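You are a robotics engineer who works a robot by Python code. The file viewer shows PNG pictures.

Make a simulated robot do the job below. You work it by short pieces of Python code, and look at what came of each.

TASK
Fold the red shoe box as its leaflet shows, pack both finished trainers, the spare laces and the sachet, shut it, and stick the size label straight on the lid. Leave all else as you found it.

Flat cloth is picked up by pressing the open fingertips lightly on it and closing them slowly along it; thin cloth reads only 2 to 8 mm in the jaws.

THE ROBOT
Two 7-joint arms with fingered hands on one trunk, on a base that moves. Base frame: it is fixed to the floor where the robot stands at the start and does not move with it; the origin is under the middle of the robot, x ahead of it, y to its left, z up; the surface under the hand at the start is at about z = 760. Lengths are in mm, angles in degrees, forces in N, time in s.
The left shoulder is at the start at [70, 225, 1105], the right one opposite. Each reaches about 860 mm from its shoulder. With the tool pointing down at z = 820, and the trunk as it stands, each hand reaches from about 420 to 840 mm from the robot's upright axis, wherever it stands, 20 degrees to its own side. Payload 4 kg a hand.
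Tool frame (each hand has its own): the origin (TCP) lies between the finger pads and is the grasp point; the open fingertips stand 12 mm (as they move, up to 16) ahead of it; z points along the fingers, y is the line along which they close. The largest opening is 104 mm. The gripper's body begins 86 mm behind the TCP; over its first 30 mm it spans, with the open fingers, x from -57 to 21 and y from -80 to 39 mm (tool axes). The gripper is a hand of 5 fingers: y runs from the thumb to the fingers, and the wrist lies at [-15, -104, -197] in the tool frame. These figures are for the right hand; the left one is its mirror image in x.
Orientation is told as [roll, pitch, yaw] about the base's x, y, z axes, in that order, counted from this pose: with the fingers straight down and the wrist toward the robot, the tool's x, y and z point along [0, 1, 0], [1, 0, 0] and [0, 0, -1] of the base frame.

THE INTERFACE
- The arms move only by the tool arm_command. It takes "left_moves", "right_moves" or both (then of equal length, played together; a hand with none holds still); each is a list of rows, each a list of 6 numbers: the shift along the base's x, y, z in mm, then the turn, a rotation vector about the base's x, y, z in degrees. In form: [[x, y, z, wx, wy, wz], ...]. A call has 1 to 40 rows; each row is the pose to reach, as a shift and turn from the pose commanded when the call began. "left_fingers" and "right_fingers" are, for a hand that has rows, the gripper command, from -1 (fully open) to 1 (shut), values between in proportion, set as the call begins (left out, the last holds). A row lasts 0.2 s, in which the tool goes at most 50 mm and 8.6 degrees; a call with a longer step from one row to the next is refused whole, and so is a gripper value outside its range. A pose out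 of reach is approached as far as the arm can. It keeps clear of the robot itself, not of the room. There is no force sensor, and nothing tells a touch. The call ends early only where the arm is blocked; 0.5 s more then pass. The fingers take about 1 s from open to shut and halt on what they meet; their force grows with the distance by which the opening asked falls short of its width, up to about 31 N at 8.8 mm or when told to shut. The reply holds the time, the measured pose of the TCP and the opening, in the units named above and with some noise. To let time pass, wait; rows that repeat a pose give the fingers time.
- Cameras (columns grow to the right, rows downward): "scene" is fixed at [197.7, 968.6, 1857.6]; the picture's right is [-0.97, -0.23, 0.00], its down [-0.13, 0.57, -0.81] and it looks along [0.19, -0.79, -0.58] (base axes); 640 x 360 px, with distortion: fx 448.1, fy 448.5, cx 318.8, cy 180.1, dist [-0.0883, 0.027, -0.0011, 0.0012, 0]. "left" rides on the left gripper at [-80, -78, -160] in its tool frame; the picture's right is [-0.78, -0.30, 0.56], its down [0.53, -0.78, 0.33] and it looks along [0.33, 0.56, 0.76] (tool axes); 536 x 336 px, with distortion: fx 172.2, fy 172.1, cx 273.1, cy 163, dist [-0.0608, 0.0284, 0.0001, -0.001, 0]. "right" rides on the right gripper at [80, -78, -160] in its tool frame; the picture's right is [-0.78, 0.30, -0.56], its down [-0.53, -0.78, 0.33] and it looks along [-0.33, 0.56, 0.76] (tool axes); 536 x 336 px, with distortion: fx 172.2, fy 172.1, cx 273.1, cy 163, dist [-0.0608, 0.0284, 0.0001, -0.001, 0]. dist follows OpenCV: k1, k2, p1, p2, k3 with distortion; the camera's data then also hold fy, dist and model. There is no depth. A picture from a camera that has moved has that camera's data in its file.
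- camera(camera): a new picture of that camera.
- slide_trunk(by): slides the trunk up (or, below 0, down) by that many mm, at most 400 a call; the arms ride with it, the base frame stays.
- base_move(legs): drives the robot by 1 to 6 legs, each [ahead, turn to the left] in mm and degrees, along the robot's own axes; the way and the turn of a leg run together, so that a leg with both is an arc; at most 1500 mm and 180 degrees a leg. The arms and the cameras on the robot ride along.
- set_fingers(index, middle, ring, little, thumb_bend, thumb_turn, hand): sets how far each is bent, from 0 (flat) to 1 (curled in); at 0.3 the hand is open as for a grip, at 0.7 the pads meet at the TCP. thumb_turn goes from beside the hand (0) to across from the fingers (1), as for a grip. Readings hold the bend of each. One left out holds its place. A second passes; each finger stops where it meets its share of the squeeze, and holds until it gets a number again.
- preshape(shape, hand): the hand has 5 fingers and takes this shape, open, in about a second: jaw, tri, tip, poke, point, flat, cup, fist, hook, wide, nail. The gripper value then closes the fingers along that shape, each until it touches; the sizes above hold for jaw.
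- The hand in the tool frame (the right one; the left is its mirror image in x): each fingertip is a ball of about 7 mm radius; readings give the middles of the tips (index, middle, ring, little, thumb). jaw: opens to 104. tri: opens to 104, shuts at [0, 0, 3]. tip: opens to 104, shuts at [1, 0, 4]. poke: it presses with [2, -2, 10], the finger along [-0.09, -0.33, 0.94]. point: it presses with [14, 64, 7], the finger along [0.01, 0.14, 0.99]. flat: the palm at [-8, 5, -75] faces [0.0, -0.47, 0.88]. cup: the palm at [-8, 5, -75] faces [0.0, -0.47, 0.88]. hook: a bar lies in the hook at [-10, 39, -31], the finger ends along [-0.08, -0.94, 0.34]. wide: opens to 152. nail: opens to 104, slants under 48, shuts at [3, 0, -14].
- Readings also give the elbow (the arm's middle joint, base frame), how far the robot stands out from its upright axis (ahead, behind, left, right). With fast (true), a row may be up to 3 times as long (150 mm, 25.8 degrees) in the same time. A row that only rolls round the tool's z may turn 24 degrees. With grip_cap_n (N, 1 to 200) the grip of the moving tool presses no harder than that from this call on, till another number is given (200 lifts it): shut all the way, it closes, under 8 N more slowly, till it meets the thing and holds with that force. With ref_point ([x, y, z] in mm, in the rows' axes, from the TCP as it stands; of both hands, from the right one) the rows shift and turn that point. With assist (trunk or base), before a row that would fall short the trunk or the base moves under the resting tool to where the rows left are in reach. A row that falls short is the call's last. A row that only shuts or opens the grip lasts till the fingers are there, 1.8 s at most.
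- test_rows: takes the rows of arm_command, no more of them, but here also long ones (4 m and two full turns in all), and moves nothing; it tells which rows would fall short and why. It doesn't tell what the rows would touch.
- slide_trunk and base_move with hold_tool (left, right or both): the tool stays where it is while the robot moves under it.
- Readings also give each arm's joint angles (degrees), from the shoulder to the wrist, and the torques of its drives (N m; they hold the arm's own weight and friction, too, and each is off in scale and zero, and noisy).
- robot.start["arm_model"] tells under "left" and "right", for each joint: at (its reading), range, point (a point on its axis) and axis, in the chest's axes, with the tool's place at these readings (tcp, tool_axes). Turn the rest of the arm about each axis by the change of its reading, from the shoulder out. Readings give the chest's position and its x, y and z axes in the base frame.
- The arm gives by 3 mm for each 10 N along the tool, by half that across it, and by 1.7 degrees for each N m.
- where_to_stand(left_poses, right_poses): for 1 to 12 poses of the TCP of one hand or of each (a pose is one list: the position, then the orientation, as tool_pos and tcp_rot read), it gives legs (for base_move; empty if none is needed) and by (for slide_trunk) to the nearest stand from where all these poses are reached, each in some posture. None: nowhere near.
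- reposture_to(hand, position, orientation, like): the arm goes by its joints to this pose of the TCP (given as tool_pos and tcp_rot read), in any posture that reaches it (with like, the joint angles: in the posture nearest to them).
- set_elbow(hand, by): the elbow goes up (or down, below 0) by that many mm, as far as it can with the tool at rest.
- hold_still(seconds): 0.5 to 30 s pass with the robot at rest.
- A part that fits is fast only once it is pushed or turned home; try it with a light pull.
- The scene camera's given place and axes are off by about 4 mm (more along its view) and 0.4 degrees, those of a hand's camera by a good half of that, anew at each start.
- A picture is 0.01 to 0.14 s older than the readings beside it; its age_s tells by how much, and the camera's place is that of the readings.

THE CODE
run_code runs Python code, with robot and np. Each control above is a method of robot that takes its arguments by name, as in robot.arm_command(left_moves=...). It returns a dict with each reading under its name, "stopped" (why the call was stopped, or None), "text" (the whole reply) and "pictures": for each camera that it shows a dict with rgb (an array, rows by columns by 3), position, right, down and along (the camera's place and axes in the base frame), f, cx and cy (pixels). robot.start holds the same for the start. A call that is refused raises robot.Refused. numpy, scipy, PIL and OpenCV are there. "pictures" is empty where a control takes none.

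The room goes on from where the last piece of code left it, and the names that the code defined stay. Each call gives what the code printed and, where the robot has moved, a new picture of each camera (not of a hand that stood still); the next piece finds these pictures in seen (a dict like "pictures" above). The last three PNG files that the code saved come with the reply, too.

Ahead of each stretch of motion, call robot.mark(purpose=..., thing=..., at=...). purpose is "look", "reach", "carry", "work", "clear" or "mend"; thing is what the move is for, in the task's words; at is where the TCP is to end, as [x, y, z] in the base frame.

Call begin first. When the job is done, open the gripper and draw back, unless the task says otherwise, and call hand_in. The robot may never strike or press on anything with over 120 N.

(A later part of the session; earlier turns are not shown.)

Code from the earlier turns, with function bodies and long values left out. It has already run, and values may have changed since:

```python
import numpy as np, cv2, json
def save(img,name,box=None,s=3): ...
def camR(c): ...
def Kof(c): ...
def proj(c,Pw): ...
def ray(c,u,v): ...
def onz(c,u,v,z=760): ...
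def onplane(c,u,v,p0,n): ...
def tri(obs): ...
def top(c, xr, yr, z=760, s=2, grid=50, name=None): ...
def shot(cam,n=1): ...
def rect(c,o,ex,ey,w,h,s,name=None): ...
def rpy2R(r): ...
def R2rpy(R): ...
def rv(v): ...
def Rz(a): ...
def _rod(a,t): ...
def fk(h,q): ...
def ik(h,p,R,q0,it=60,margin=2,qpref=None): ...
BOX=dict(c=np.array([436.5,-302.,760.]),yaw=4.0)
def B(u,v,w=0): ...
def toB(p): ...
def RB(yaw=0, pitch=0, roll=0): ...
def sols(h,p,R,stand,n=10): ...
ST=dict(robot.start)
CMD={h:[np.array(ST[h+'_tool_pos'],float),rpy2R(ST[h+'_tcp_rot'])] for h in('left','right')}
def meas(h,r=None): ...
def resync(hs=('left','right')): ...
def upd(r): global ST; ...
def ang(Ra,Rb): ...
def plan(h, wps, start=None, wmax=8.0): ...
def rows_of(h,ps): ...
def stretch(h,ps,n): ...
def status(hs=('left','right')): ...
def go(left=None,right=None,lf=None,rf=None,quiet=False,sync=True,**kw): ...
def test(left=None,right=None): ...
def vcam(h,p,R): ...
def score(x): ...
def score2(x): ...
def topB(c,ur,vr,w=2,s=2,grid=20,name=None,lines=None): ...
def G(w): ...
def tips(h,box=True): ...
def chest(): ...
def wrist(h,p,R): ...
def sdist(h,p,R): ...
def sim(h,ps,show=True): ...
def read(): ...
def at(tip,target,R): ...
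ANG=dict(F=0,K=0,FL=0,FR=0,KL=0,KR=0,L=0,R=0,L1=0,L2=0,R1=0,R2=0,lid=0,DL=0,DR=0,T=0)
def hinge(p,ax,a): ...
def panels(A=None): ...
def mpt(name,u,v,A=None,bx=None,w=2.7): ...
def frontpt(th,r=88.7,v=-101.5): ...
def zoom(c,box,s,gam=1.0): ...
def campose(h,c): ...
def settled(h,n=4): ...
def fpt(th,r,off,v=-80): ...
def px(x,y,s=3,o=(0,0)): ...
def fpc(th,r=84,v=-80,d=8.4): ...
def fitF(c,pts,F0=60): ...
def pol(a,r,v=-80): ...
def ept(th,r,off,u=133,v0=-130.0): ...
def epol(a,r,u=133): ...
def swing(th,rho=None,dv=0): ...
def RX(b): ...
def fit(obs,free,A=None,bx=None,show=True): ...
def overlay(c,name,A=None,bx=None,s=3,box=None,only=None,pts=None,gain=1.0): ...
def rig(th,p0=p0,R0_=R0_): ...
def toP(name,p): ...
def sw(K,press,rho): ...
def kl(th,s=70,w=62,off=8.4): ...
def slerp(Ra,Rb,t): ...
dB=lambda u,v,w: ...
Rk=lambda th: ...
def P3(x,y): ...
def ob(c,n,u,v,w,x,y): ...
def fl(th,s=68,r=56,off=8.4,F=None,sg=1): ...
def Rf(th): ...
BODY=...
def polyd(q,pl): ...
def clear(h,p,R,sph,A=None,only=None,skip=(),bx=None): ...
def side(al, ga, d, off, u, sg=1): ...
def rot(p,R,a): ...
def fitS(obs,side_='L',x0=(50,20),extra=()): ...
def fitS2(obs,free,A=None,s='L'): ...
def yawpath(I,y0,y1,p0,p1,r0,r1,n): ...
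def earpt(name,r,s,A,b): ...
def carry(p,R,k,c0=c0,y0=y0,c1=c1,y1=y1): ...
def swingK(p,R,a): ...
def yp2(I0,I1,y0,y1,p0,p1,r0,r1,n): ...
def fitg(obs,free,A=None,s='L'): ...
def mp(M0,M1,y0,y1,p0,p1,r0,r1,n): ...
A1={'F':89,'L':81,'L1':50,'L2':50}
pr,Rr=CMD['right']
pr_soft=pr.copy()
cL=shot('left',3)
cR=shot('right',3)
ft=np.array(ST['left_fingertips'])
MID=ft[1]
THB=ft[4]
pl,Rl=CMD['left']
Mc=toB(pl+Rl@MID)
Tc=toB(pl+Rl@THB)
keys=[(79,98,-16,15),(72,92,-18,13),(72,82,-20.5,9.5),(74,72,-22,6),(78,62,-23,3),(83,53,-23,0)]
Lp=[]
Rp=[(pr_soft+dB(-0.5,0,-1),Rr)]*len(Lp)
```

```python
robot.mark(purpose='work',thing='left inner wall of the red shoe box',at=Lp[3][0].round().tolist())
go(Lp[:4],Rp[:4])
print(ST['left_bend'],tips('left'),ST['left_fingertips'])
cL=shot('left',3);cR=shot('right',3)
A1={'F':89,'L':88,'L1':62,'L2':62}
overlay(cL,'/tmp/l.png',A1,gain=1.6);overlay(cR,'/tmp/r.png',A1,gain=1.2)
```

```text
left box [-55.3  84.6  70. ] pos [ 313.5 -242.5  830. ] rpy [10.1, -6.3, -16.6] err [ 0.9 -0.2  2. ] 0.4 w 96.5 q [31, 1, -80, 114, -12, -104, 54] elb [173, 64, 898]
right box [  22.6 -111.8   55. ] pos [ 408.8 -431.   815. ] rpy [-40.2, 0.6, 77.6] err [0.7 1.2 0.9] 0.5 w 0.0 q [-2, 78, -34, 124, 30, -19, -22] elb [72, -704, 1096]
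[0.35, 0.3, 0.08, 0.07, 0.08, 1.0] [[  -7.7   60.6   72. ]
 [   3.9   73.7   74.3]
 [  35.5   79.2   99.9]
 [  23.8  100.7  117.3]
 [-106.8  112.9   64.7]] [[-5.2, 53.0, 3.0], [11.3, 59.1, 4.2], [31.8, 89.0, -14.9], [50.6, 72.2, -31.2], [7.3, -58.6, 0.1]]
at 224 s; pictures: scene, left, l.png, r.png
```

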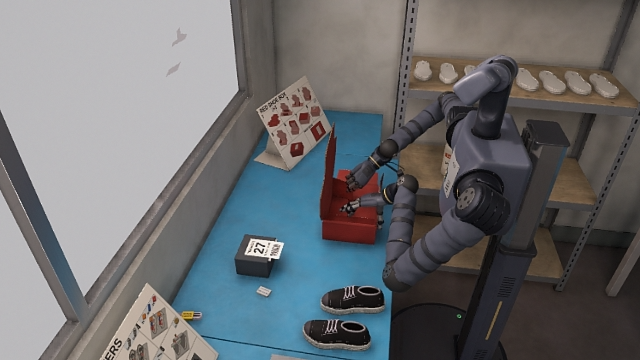

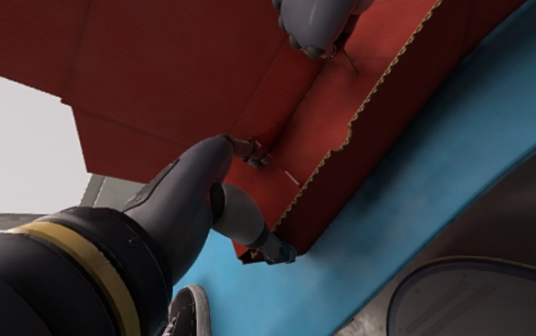

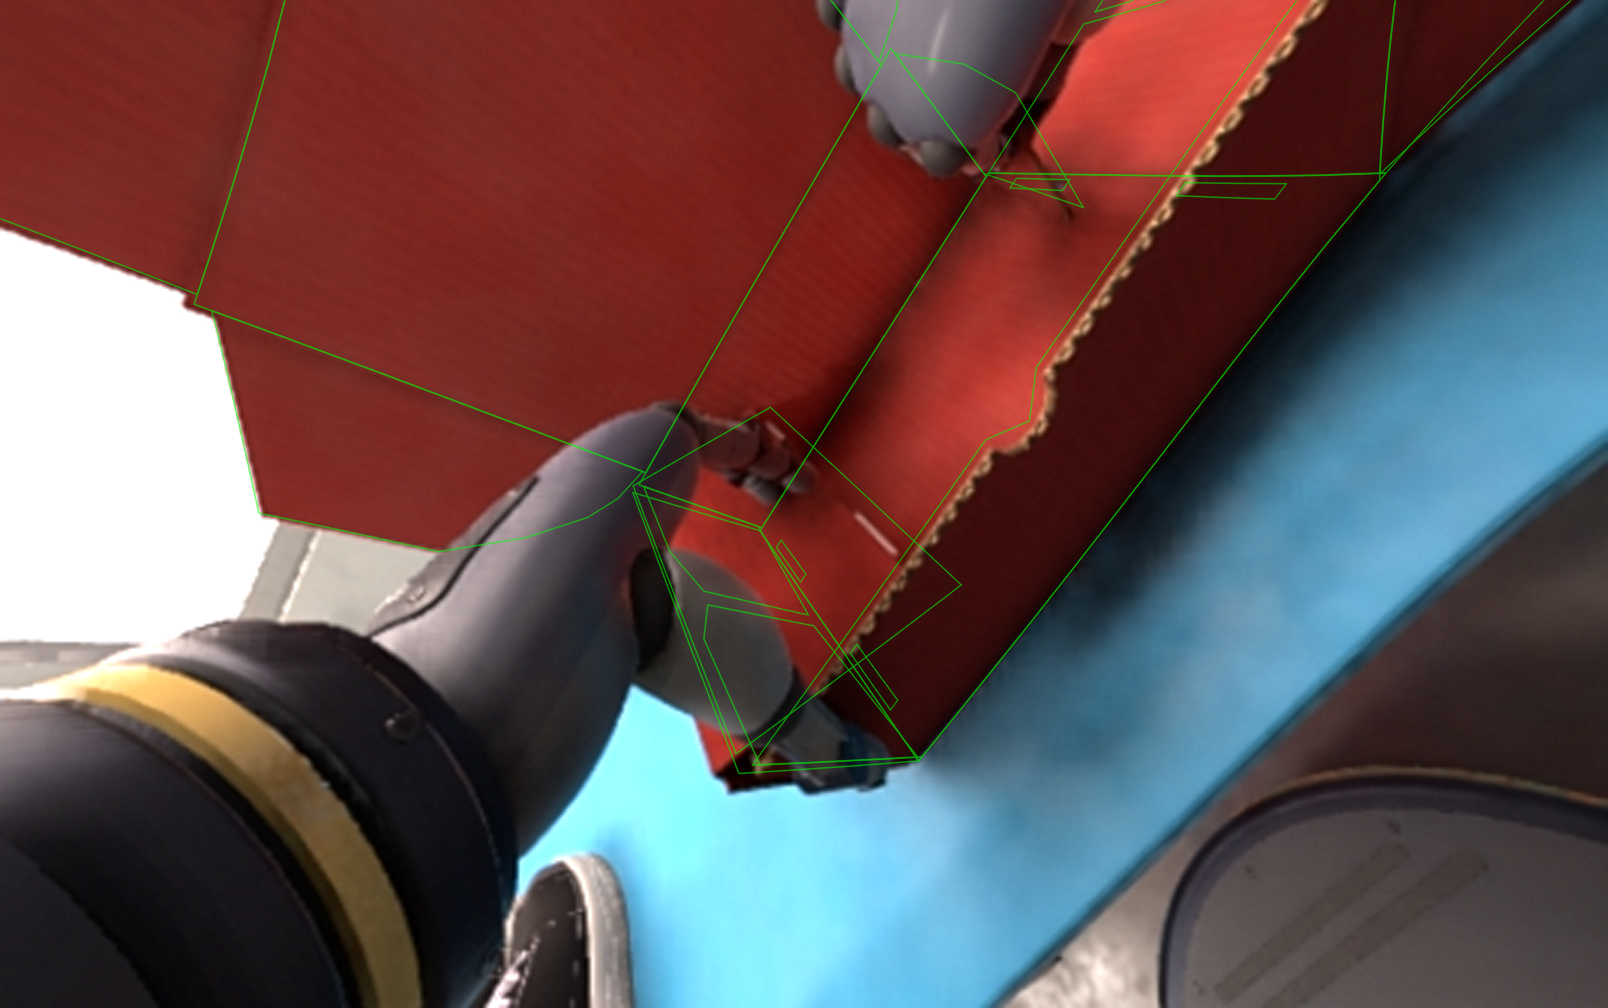

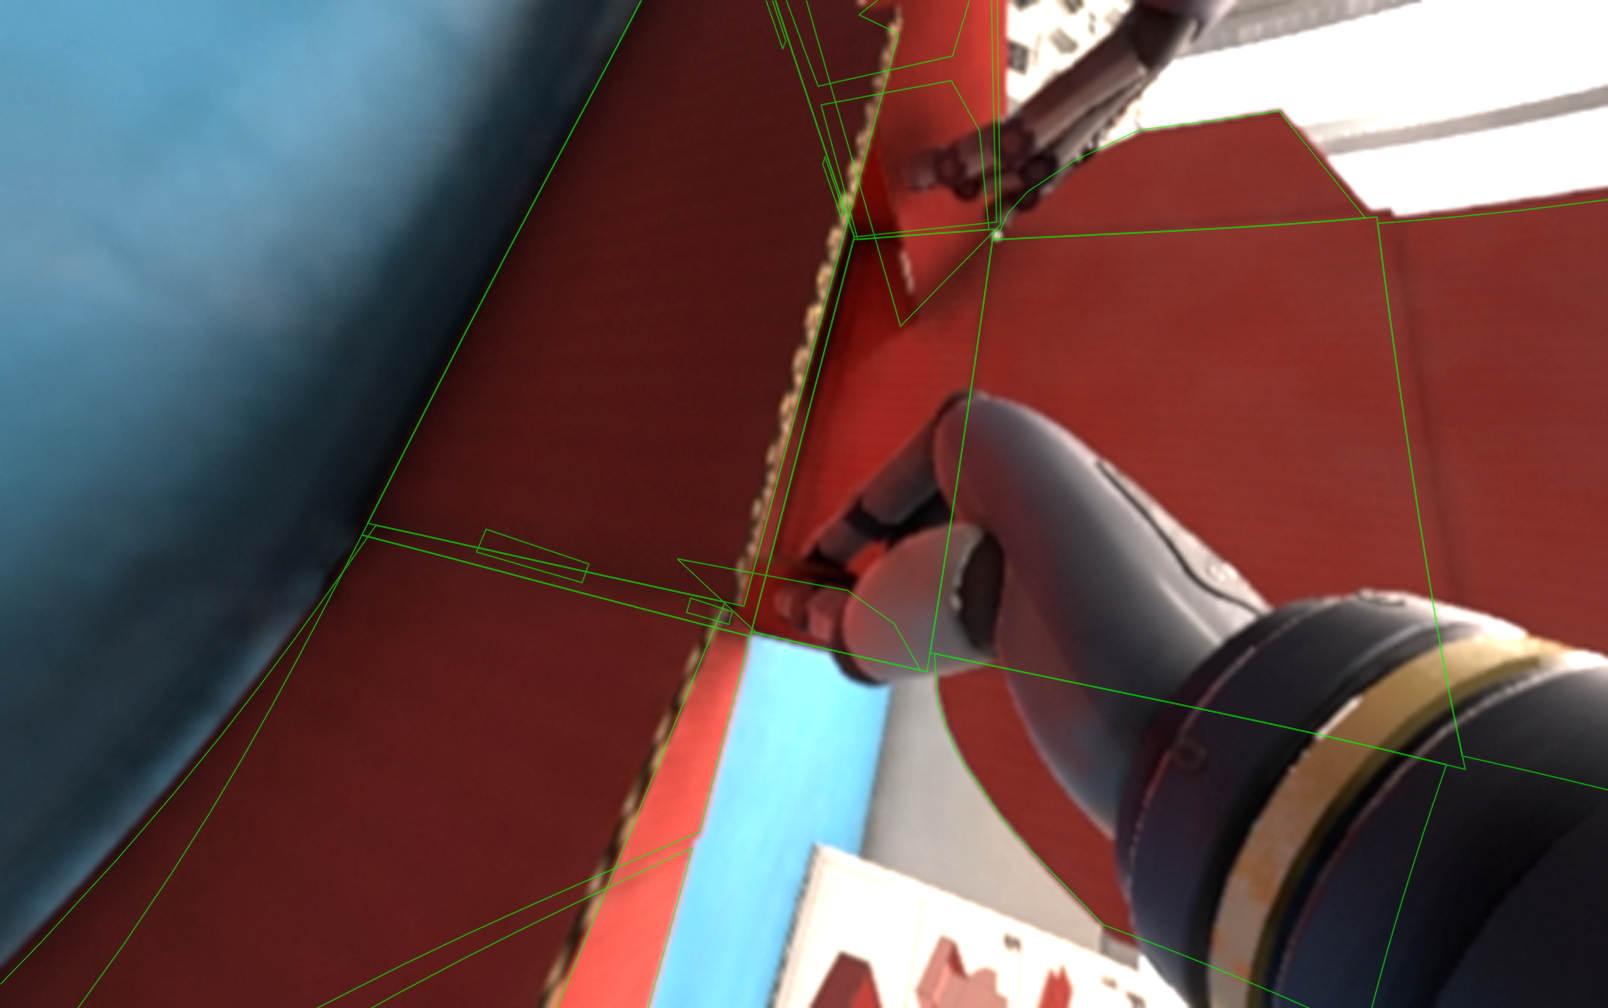

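```python
obs=[ob(cL,'L2',-30,323.5,1.4,857,515),ob(cL,'L2',-67,323.5,1.4,897,553),ob(cL,'L2',30,323.5,1.4,783,439),ob(cL,'L',-92,225,0,731,792),ob(cL,'L2',-89,231,0,714,775),ob(cL,'base',-92,133,0,918,760),ob(cL,'F',-183,11,1.4,993,455),ob(cL,'F',-183,-11,1.4,1046,378),
ob(cR,'L2',67,323.5,1.4,912,291),ob(cR,'L2',30,323.5,1.4,903,253),ob(cR,'base',92,-133,2.7,752,634),ob(cR,'lid',362,122,2.7,1391,210),ob(cL,'DL',328,204,2.7,262,516)]
A1,b1=fitg(obs,['u','v','yaw','F','K','L','L2'],A1)
for t in tips('left'): print((np.linalg.inv(panels(A1)['L2'][0])@np.r_[t,1]).round(1))
overlay(cL,'/tmp/l.png',A1,b1,gain=1.6,s=6,box=(200,110,360,290))
```

```text
{'u': 0.5, 'v': 0.8, 'yaw': -0.4, 'F': 85.8, 'K': 91.0, 'L': 81.6, 'L2': 61.2} c [ 376.6 -320.9  760. ] yaw 4.8 res [-1.9 -3.8  1.7  0.8  3.   1.6 -3.9  1.5 -0.2 -0.1 -0.6 -0.   0.4 -1.1
  0.3  0.   0.5  2.8 -0.6 -1.9 -0.2  0.7 -2.4 -0.8 -2.3  0.3]
[ -7.7 314.8  -9.7   1. ]
[  3.9 301.9  -6.5   1. ]
[ 35.5 286.4 -27.6   1. ]
[ 23.8 259.7 -34.7   1. ]
[-106.8  270.    18.3    1. ]
at 224 s; pictures: l.png
```

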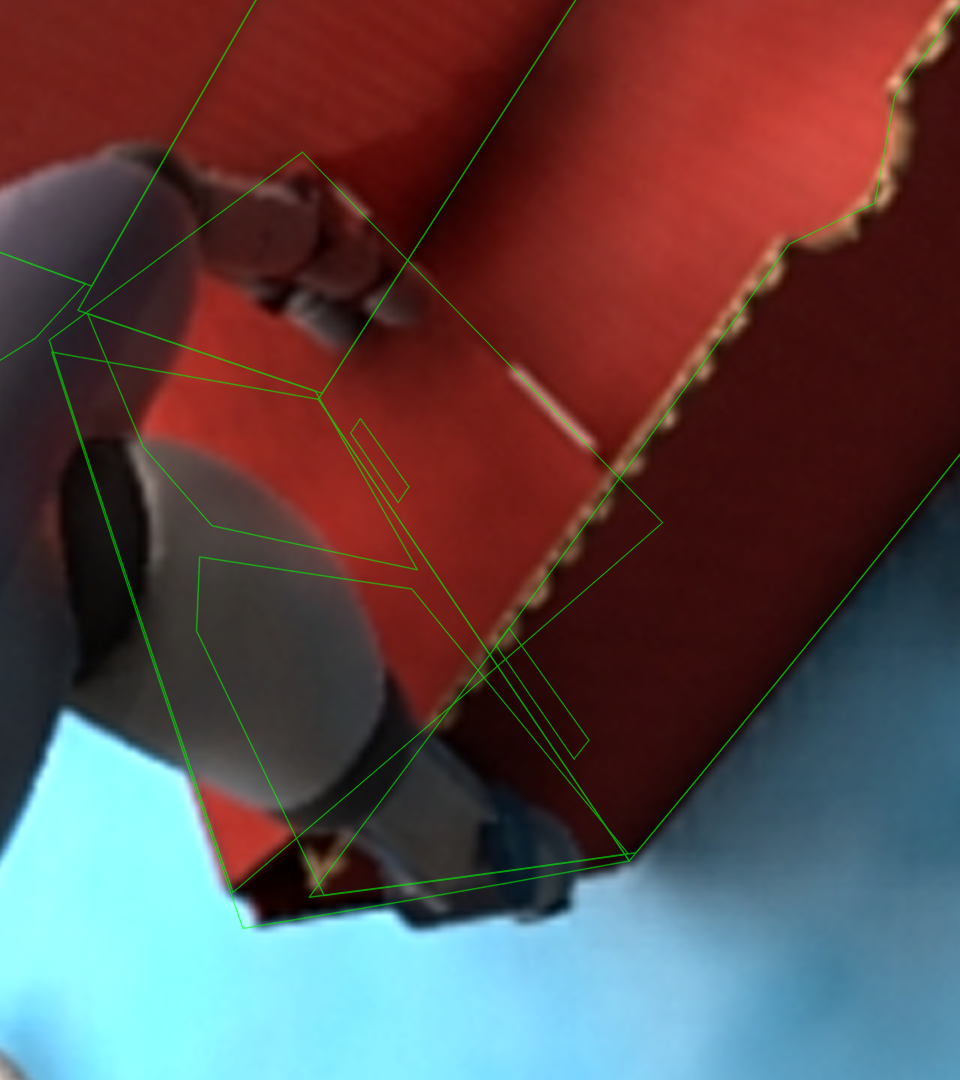

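```python
ft=np.array(ST['left_fingertips']);MID=ft[1];THB=ft[4]
pl,Rl=CMD['left'];Mc=toB(pl+Rl@MID);Tc=toB(pl+Rl@THB);print(Mc,Tc)
keys=[(71,66,-23,4),(71,60,-24,2),(75,53,-24,0),(79,47,-23,-1)]
Lp=[]
for v,w,y,pi in keys:
    R=RB(y,pi,10);p=at(MID,B(3,v,w),R);p=p+dB(-104.5-toB(p+R@THB)[0],0,0);Lp.append((p,R));print(toB(p+ft@R.T).round().tolist())
robot.mark(purpose='work',thing='left inner wall of the red shoe box',at=Lp[-1][0].round().tolist())
go(Lp[:2])
e=(meas('left')[0]-CMD['left'][0]);tt=tips('left');print(tt[1],ST['left_fingertips'][1])
if tt[1][2]<66: go(Lp[2:])
print(ST['left_bend'],tips('left'),ST['left_fingertips'])
cL=shot('left',3);cR=shot('right',3)
A1={'F':89,'L':88,'L1':70,'L2':70}
overlay(cL,'/tmp/l.png',A1,gain=1.6);overlay(cR,'/tmp/r.png',A1,gain=1.2)
```

```text
[ 3.01548565 73.6199131  72.05521541] [-107.58260231  113.28797273   63.0770204 ]
[[-6.0, 58.0, 64.0], [6.0, 71.0, 66.0], [38.0, 75.0, 90.0], [28.0, 97.0, 108.0], [-105.0, 113.0, 61.0]]
[[-7.0, 58.0, 58.0], [5.0, 71.0, 60.0], [38.0, 75.0, 83.0], [29.0, 96.0, 102.0], [-105.0, 115.0, 59.0]]
[[-7.0, 62.0, 51.0], [5.0, 75.0, 53.0], [39.0, 78.0, 75.0], [30.0, 99.0, 95.0], [-104.0, 119.0, 56.0]]
[[-6.0, 66.0, 45.0], [6.0, 79.0, 47.0], [40.0, 83.0, 69.0], [31.0, 104.0, 88.0], [-104.0, 121.0, 52.0]]
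left box [-53.6  82.6  62.6] pos [ 315.3 -244.3  822.6] rpy [10.2, -2.5, -18.7] err [ 0.3 -1.6  2.5] 0.5 w 95.1 q [31, 1, -78, 113, -7, -103, 51] elb [179, 62, 900]
[ 2.  69.9 64.4] [10.6, 56.0, 2.6]
left box [-52.4  90.1  51.2] pos [ 315.8 -236.7  811.2] rpy [10.1, 0.8, -17.7] err [ 1. -1.  1.] 0.2 w 98.1 q [30, 2, -76, 112, -5, -103, 51] elb [174, 63, 900]
[0.36, 0.34, 0.08, 0.07, 0.22, 1.0] [[  -7.    65.    44.9]
 [   1.2   80.6   49.3]
 [  41.    81.8   70.2]
 [  31.8  102.7   89.8]
 [-107.8  118.6   52.8]] [[-6.4, 51.7, 4.5], [11.7, 53.2, 3.3], [31.8, 89.0, -14.9], [50.6, 72.2, -31.2], [4.7, -62.1, 0.1]]
at 226 s; pictures: scene, left, l.png, r.png
```

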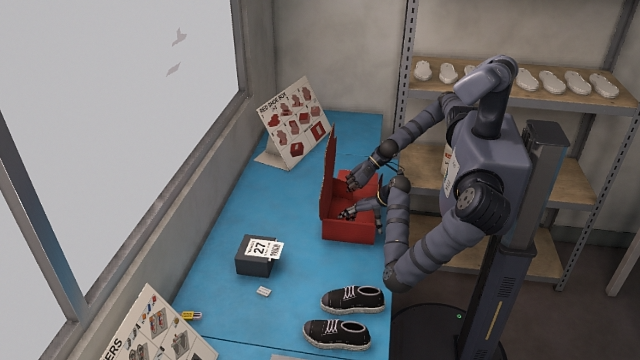

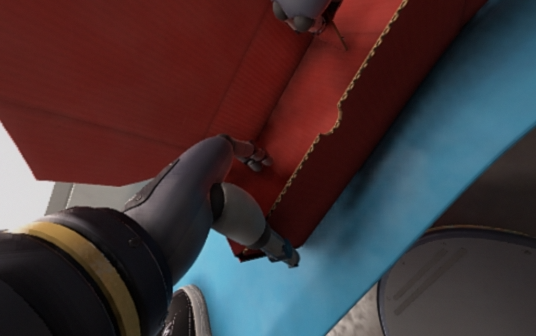

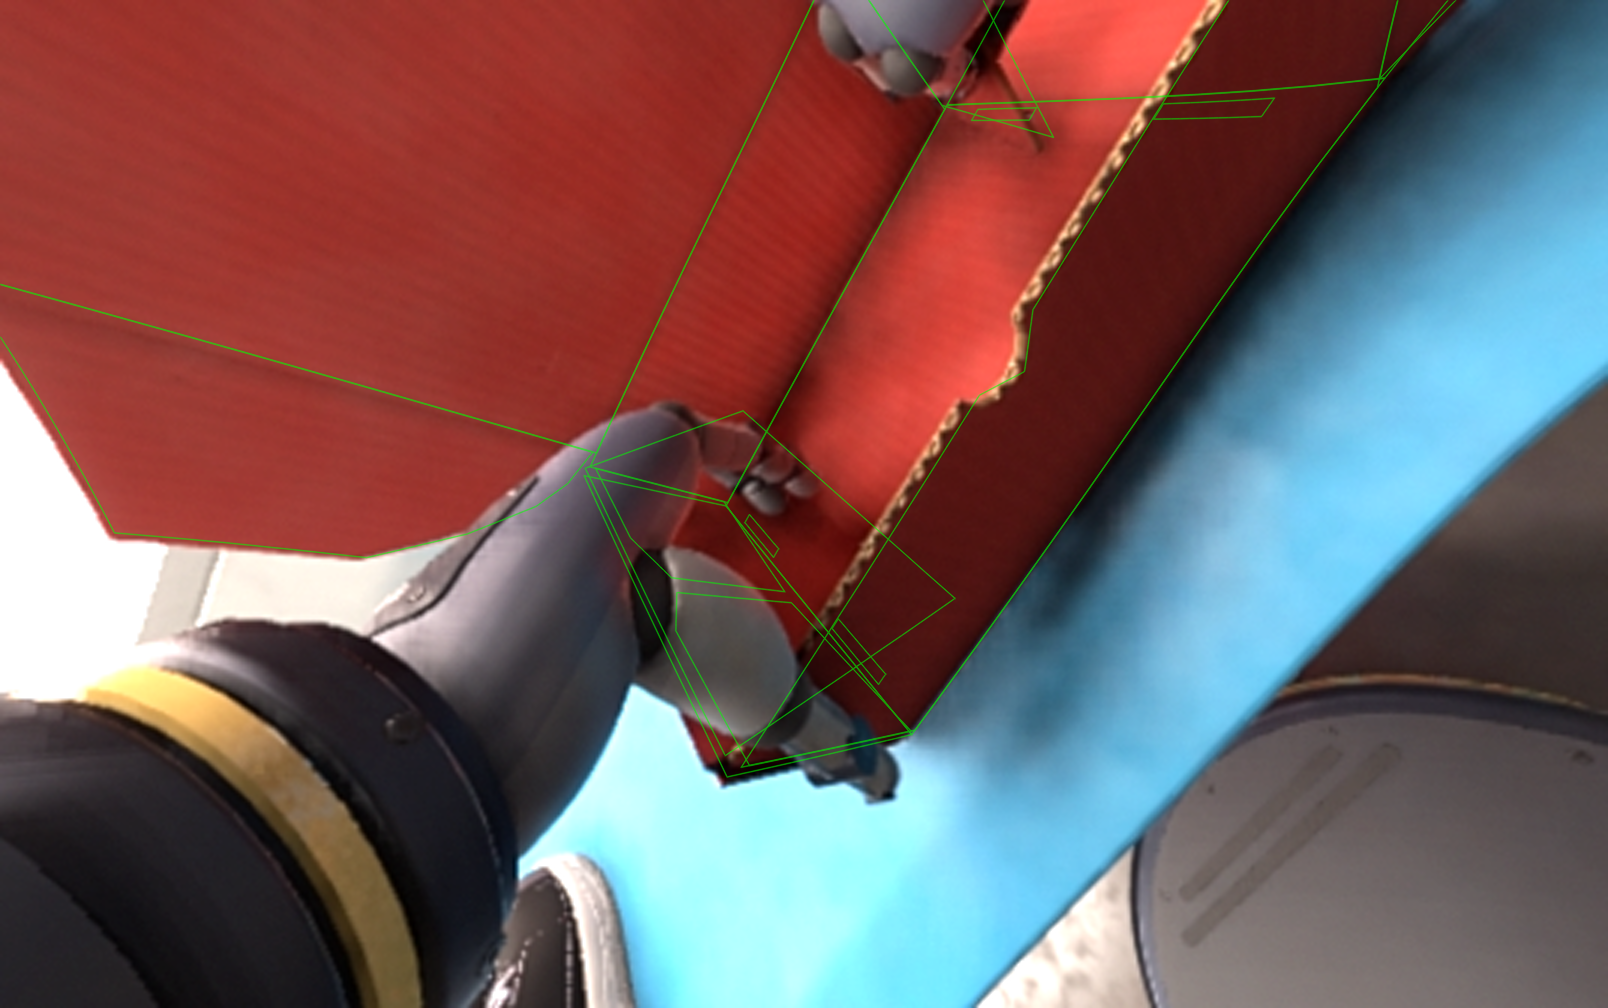

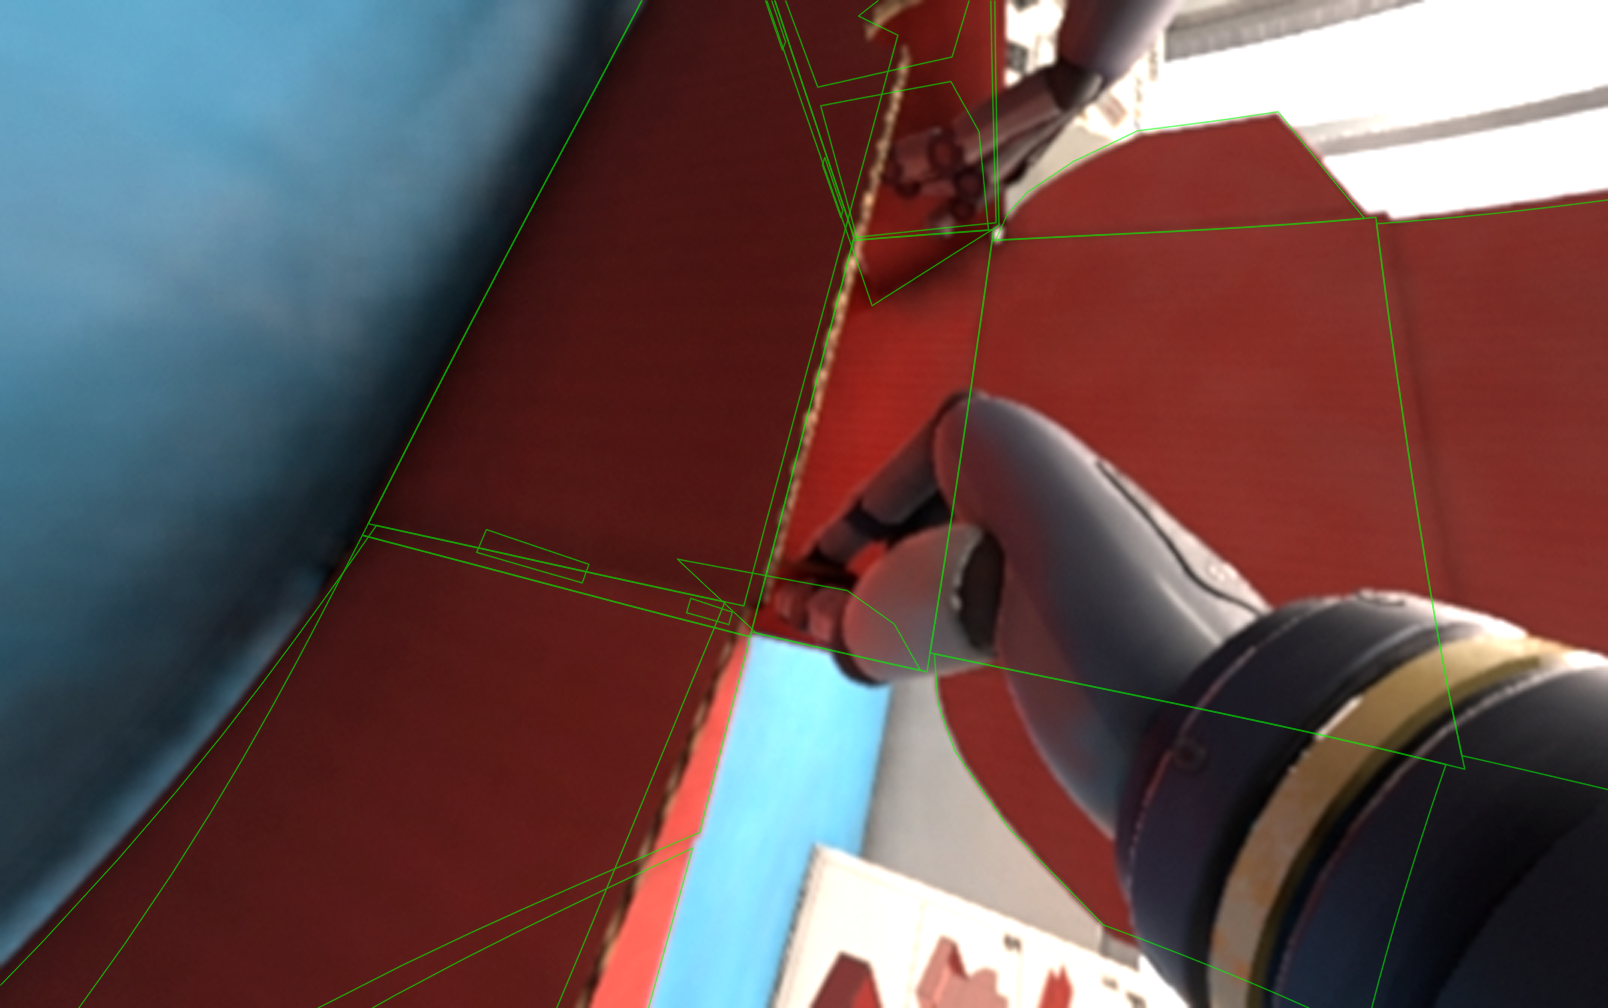

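```python
ANG.update(F=90.5,K=90.5,L=86,L1=70,L2=70)
ft=np.array(ST['left_fingertips']);MID=ft[1]
pl,Rl=CMD['left'];Mc=toB(pl+Rl@MID);print(Mc)
ft2=ft.copy();ft2[4]=[2,-77,-7]
keys=[(-25,-7,10),(-29,-12,9),(-37,-13,8),(-45,-13,7),(-53,-12,6),(-61,-10,4),(-69,-8,3),(-77,-6,2),(-84,-4,1),(-90,-2,0)]
Lp=[]
for y,pi,ro in keys:
    R=RB(y,pi,ro);p=at(MID,B(*Mc),R);Lp.append((p,R));print(toB(p+ft2@R.T).round().tolist(),clear('left',p,R,BODY),clear('left',p,R,{'t':(-2,-77,-7,7),'t2':(-2,-68,-30,10)}))
r=test(Lp)
```

```text
[ 0.26863338 81.51719339 48.05860988]
[[-9.0, 66.0, 44.0], [0.0, 82.0, 48.0], [42.0, 80.0, 65.0], [36.0, 101.0, 86.0], [-121.0, 125.0, 72.0]] (13, 'tm', 'F') (9, 't2', 'F')
[[-10.0, 67.0, 44.0], [0.0, 82.0, 48.0], [43.0, 77.0, 61.0], [40.0, 97.0, 83.0], [-115.0, 133.0, 84.0]] (20, 'tm', 'F') (7, 't2', 'F')
[[-12.0, 69.0, 45.0], [0.0, 82.0, 48.0], [42.0, 72.0, 60.0], [42.0, 92.0, 82.0], [-106.0, 148.0, 86.0]] (22, 'tm', 'L2') (2, 't2', 'L2')
[[-14.0, 70.0, 45.0], [0.0, 82.0, 48.0], [41.0, 66.0, 60.0], [44.0, 87.0, 82.0], [-96.0, 162.0, 86.0]] (19, 'tm', 'L2') (6, 't2', 'L')
[[-15.0, 72.0, 45.0], [0.0, 82.0, 48.0], [38.0, 61.0, 60.0], [44.0, 81.0, 82.0], [-84.0, 175.0, 84.0]] (19, 'tm', 'L2') (15, 't2', 'L')
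[[-16.0, 74.0, 46.0], [0.0, 82.0, 48.0], [35.0, 57.0, 61.0], [44.0, 77.0, 81.0], [-70.0, 187.0, 80.0]] (22, 'tm', 'L') (25, 't2', 'L')
[[-17.0, 77.0, 46.0], [0.0, 82.0, 48.0], [32.0, 53.0, 62.0], [43.0, 72.0, 82.0], [-55.0, 197.0, 76.0]] (25, 'tm', 'L') (35, 't2', 'L')
[[-18.0, 79.0, 46.0], [0.0, 82.0, 48.0], [28.0, 49.0, 63.0], [42.0, 68.0, 82.0], [-38.0, 204.0, 72.0]] (29, 'tm', 'L') (42, 't2', 'L')
[[-18.0, 81.0, 47.0], [0.0, 82.0, 48.0], [24.0, 47.0, 64.0], [41.0, 64.0, 82.0], [-23.0, 209.0, 67.0]] (33, 'tm', 'L') (48, 't2', 'L')
[[-18.0, 83.0, 47.0], [0.0, 82.0, 48.0], [20.0, 45.0, 65.0], [39.0, 61.0, 82.0], [-9.0, 211.0, 63.0]] (35, 'tm', 'L') (51, 't2', 'L')
every row is in reach
left fingertips at the last pose, as now bent (base frame): [[351.0, -240.0, 809.0], [370.0, -240.0, 809.0], [392.0, -275.0, 826.0], [410.0, -257.0, 843.0], [352.0, -127.0, 816.0]]
at 226 s; pictures: scene
```

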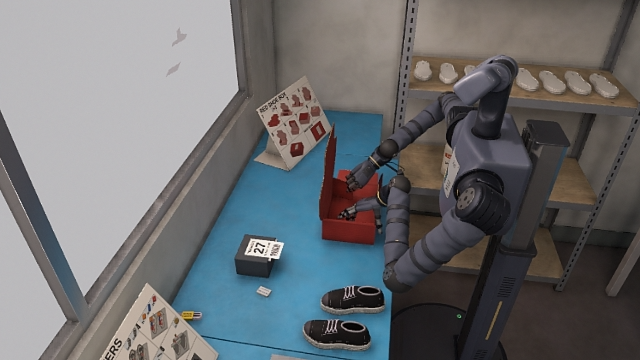

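```python
keys=[(-25,-8,10),(-28,-15,9),(-35,-18,8),(-43,-18,7),(-51,-15,6),(-59,-12,4),(-67,-9,3),(-75,-6,2),(-83,-4,1),(-90,-2,0)]
Lp=[]
for y,pi,ro in keys:
    R=RB(y,pi,ro);p=at(MID,B(*Mc),R);Lp.append((p,R))
r=test(Lp)
if 'every row is in reach' in r['text']:
    robot.mark(purpose='reach',thing='left side wall of the red shoe box',at=Lp[-1][0].round().tolist())
    upd(robot.set_fingers(hand='left',thumb_bend=0.1));print(ST['left_bend'],ST['left_fingertips'])
    go(Lp)
    print(ST['left_bend'],tips('left'),ST['left_fingertips'])
    cL=shot('left',3);cR=shot('right',3)
    overlay(cL,'/tmp/l.png',gain=1.6);overlay(cR,'/tmp/r.png',gain=1.2)
```

```text
every row is in reach
left fingertips at the last pose, as now bent (base frame): [[351.0, -240.0, 809.0], [370.0, -240.0, 809.0], [392.0, -275.0, 826.0], [410.0, -257.0, 843.0], [352.0, -127.0, 816.0]]
[0.36, 0.28, 0.08, 0.07, 0.12, 1.0] [[-6.4, 51.7, 4.5], [13.5, 61.8, 2.8], [31.8, 89.0, -14.9], [50.6, 72.2, -31.2], [6.0, -70.9, -4.3]]
left box [-11.4 134.4  53.8] pos [ 352.7 -188.9  813.8] rpy [-0.2, 1.9, -84.8] err [ 0.1 -0.2  0.6] 0.2 w 107.2 q [46, 22, -68, 105, 63, -68, -20] elb [227, 185, 968]
[0.37, 0.33, 0.08, 0.07, 0.08, 1.0] [[-16.5  84.9  49. ]
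 [  3.3  79.9  47.4]
 [ 20.5  44.9  65.6]
 [ 39.3  61.2  82.4]
 [ -5.4 205.1  60.4]] [[-5.1, 49.6, 3.2], [14.7, 54.7, 4.5], [31.8, 89.0, -14.9], [50.6, 72.2, -31.2], [6.0, -70.9, -4.3]]
at 229 s; pictures: scene, left, l.png, r.png
```

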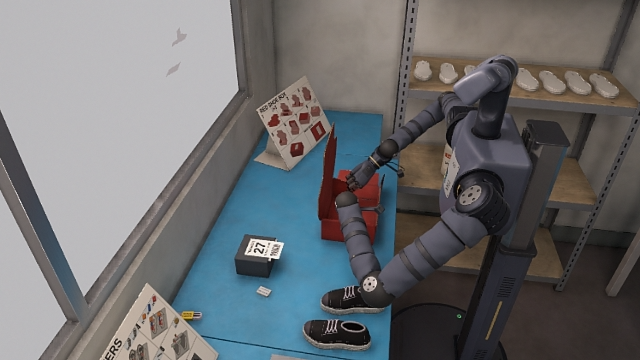

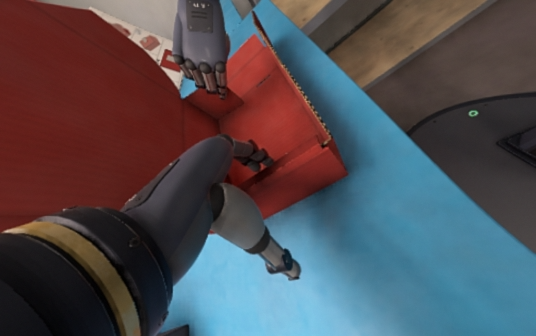

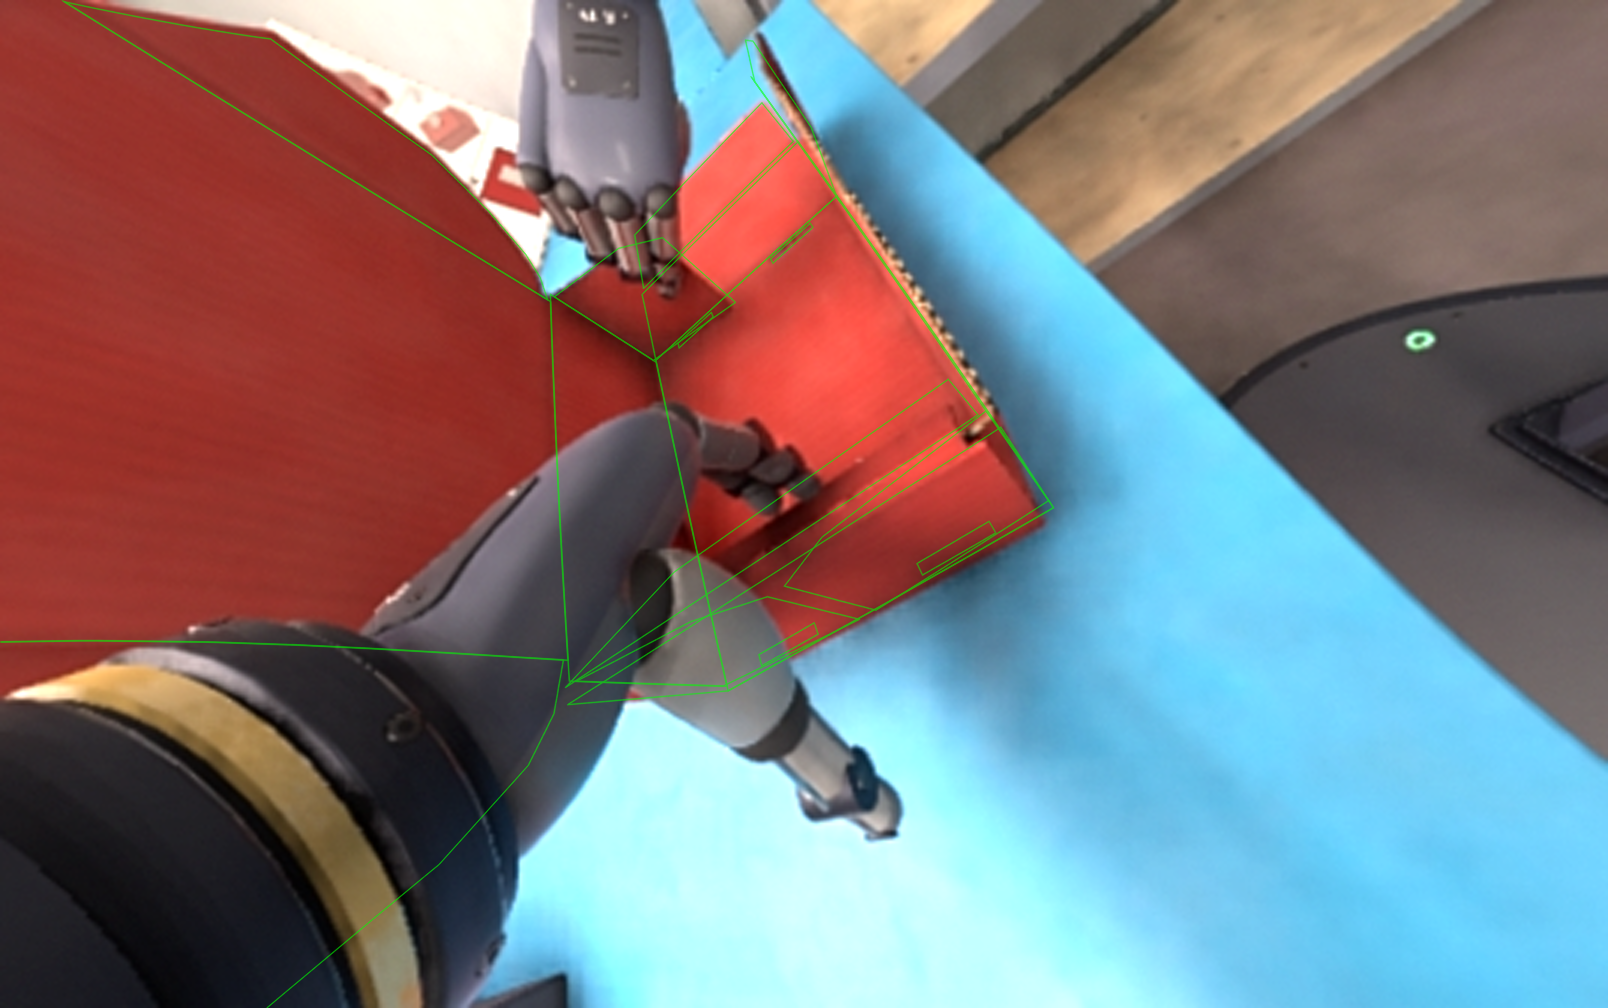

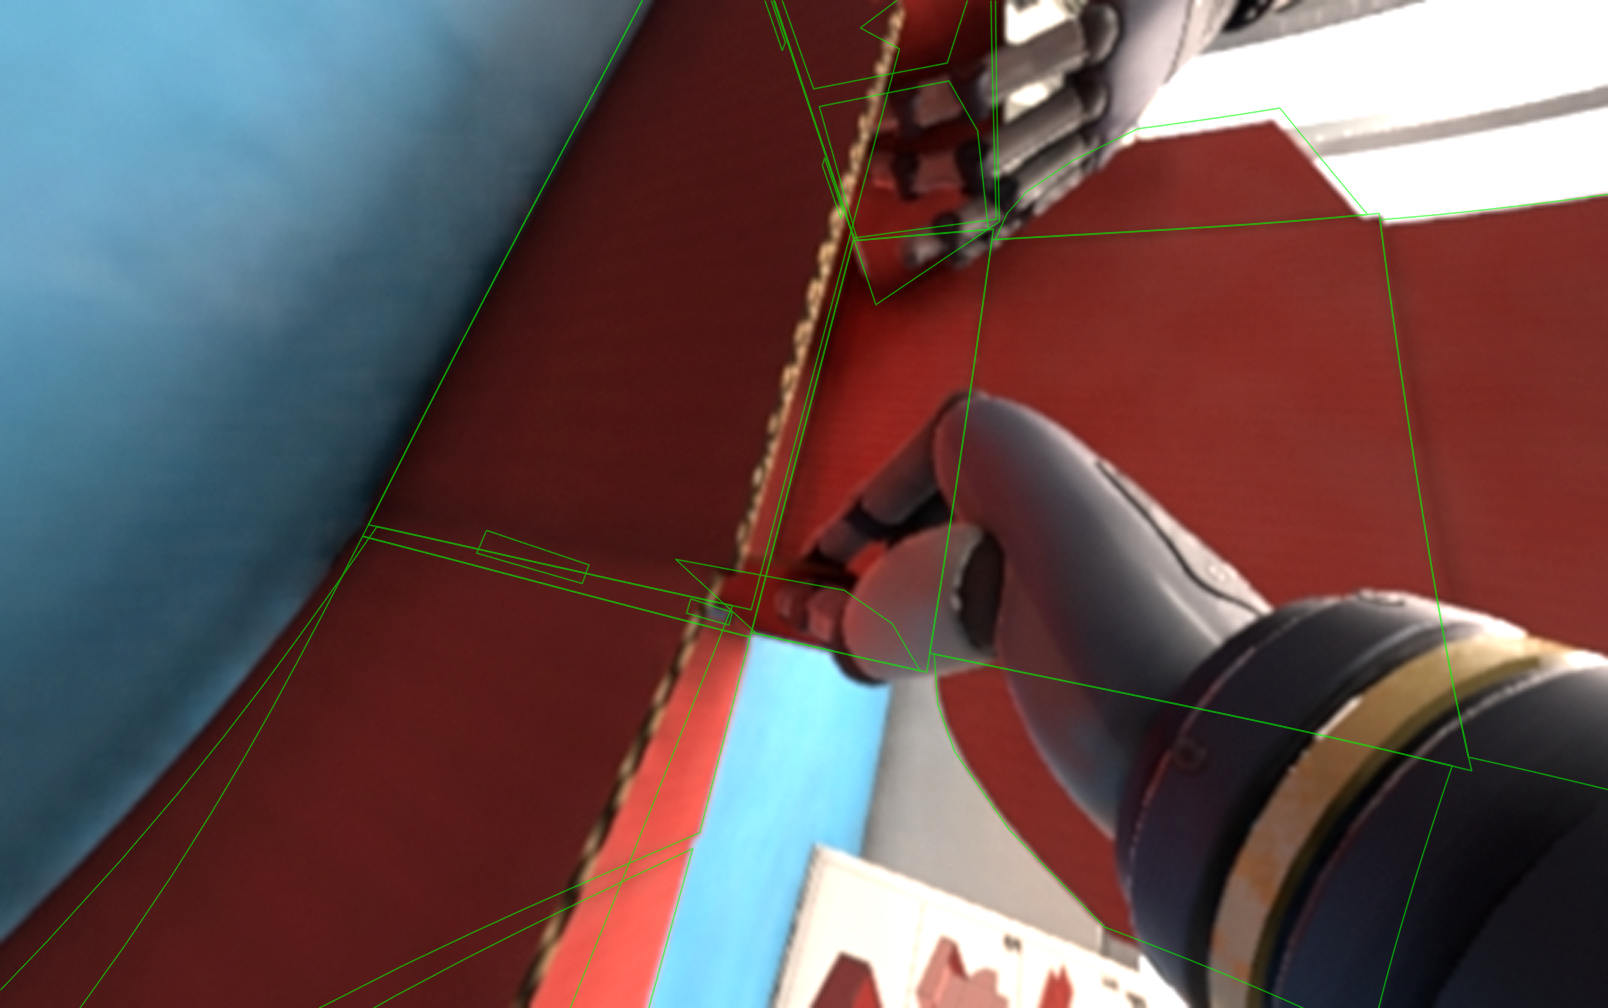

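```python
obs=[ob(cL,'base',-92,133,0,1044,522),ob(cL,'L',-92,225,0,986,447),ob(cL,'R2',-86,-322,2.7,764,103),ob(cL,'K',183,-122,2.7,547,297),ob(cL,'DR',260,-204,2.7,271,31),ob(cR,'base',92,-133,2.7,751,634),ob(cR,'lid',362,122,2.7,1379,218)]
A1,b1=fit(obs,['u','v','yaw','L','K'])
BOX.update(c=b1['c'],yaw=b1['yaw'])
robot.mark(purpose='work',thing='left inner wall of the red shoe box',at=B(-8,130,38).round().tolist())
upd(robot.preshape(shape='jaw',hand='left'));print(tips('left'))
p0=toB(CMD['left'][0]);print(p0)
R=RB(-90,0,0)
Lp=plan('left',[(B(p0[0],130,40),R,2.2)])
print(len(Lp))
go(Lp,lf=1)
print(ST['left_bend'],tips('left'),ST['left_fingertips']);print(ST['text'][:200])
cL=shot('left',3);cR=shot('right',3)
A1={'L':90,'L1':90,'L2':90}
overlay(cL,'/tmp/l.png',A1,gain=1.3);overlay(cR,'/tmp/r.png',A1,gain=1.2)
```

```text
{'u': 2.8, 'v': -2.3, 'yaw': -1.3, 'L': 85.1, 'K': 91.2} c [ 379.2 -323.8  760. ] yaw 3.9 res [-1.2 -2.3 -0.2  0.1  0.  -2.   1.7 -0.6 55.2 38.3 -0.5  3.9 -0.3  1.2]
[[-19.2  78.3  50.4]
 [ -3.5  77.5  49.2]
 [ 14.1  75.3  54.1]
 [ 30.2  78.3  74.2]
 [-16.8 196.6  56.1]]
[-17.2590244  136.54042291  53.21325283]
7
left box [-16.5 130.7  40.6] pos [ 353.8 -194.5  800.6] rpy [0.1, 0.0, -85.7] err [0.8 0.7 0.6] 0.4 w 58.3 q [44, 22, -68, 103, 62, -64, -22] elb [217, 184, 961]
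[0.37, 0.36, 0.35, 0.31, 0.78, 1.0] [[-22.1  83.9  34.7]
 [ -4.8  79.6  36. ]
 [ 10.5  77.8  39.6]
 [ 27.4  75.3  59.4]
 [-18.6 134.7  41.7]] [[-5.9, 46.8, 5.9], [11.3, 51.2, 4.6], [26.6, 53.1, 1.0], [43.5, 55.7, -18.7], [-2.1, -4.0, -1.1]]
time_s: 232.9
left_tool_pos: [353.8, -194.5, 800.6]
left_tcp_rot: [0.1, 0.0, -85.7]
left_gripper_width: 58.3
left_shape: jaw
left_bend: [0.37, 0.36, 0.35, 0.31, 0.78, 1.0]
left_fingertips: [[-5.9, 46.
at 233 s; pictures: scene, left, l.png, r.png
```

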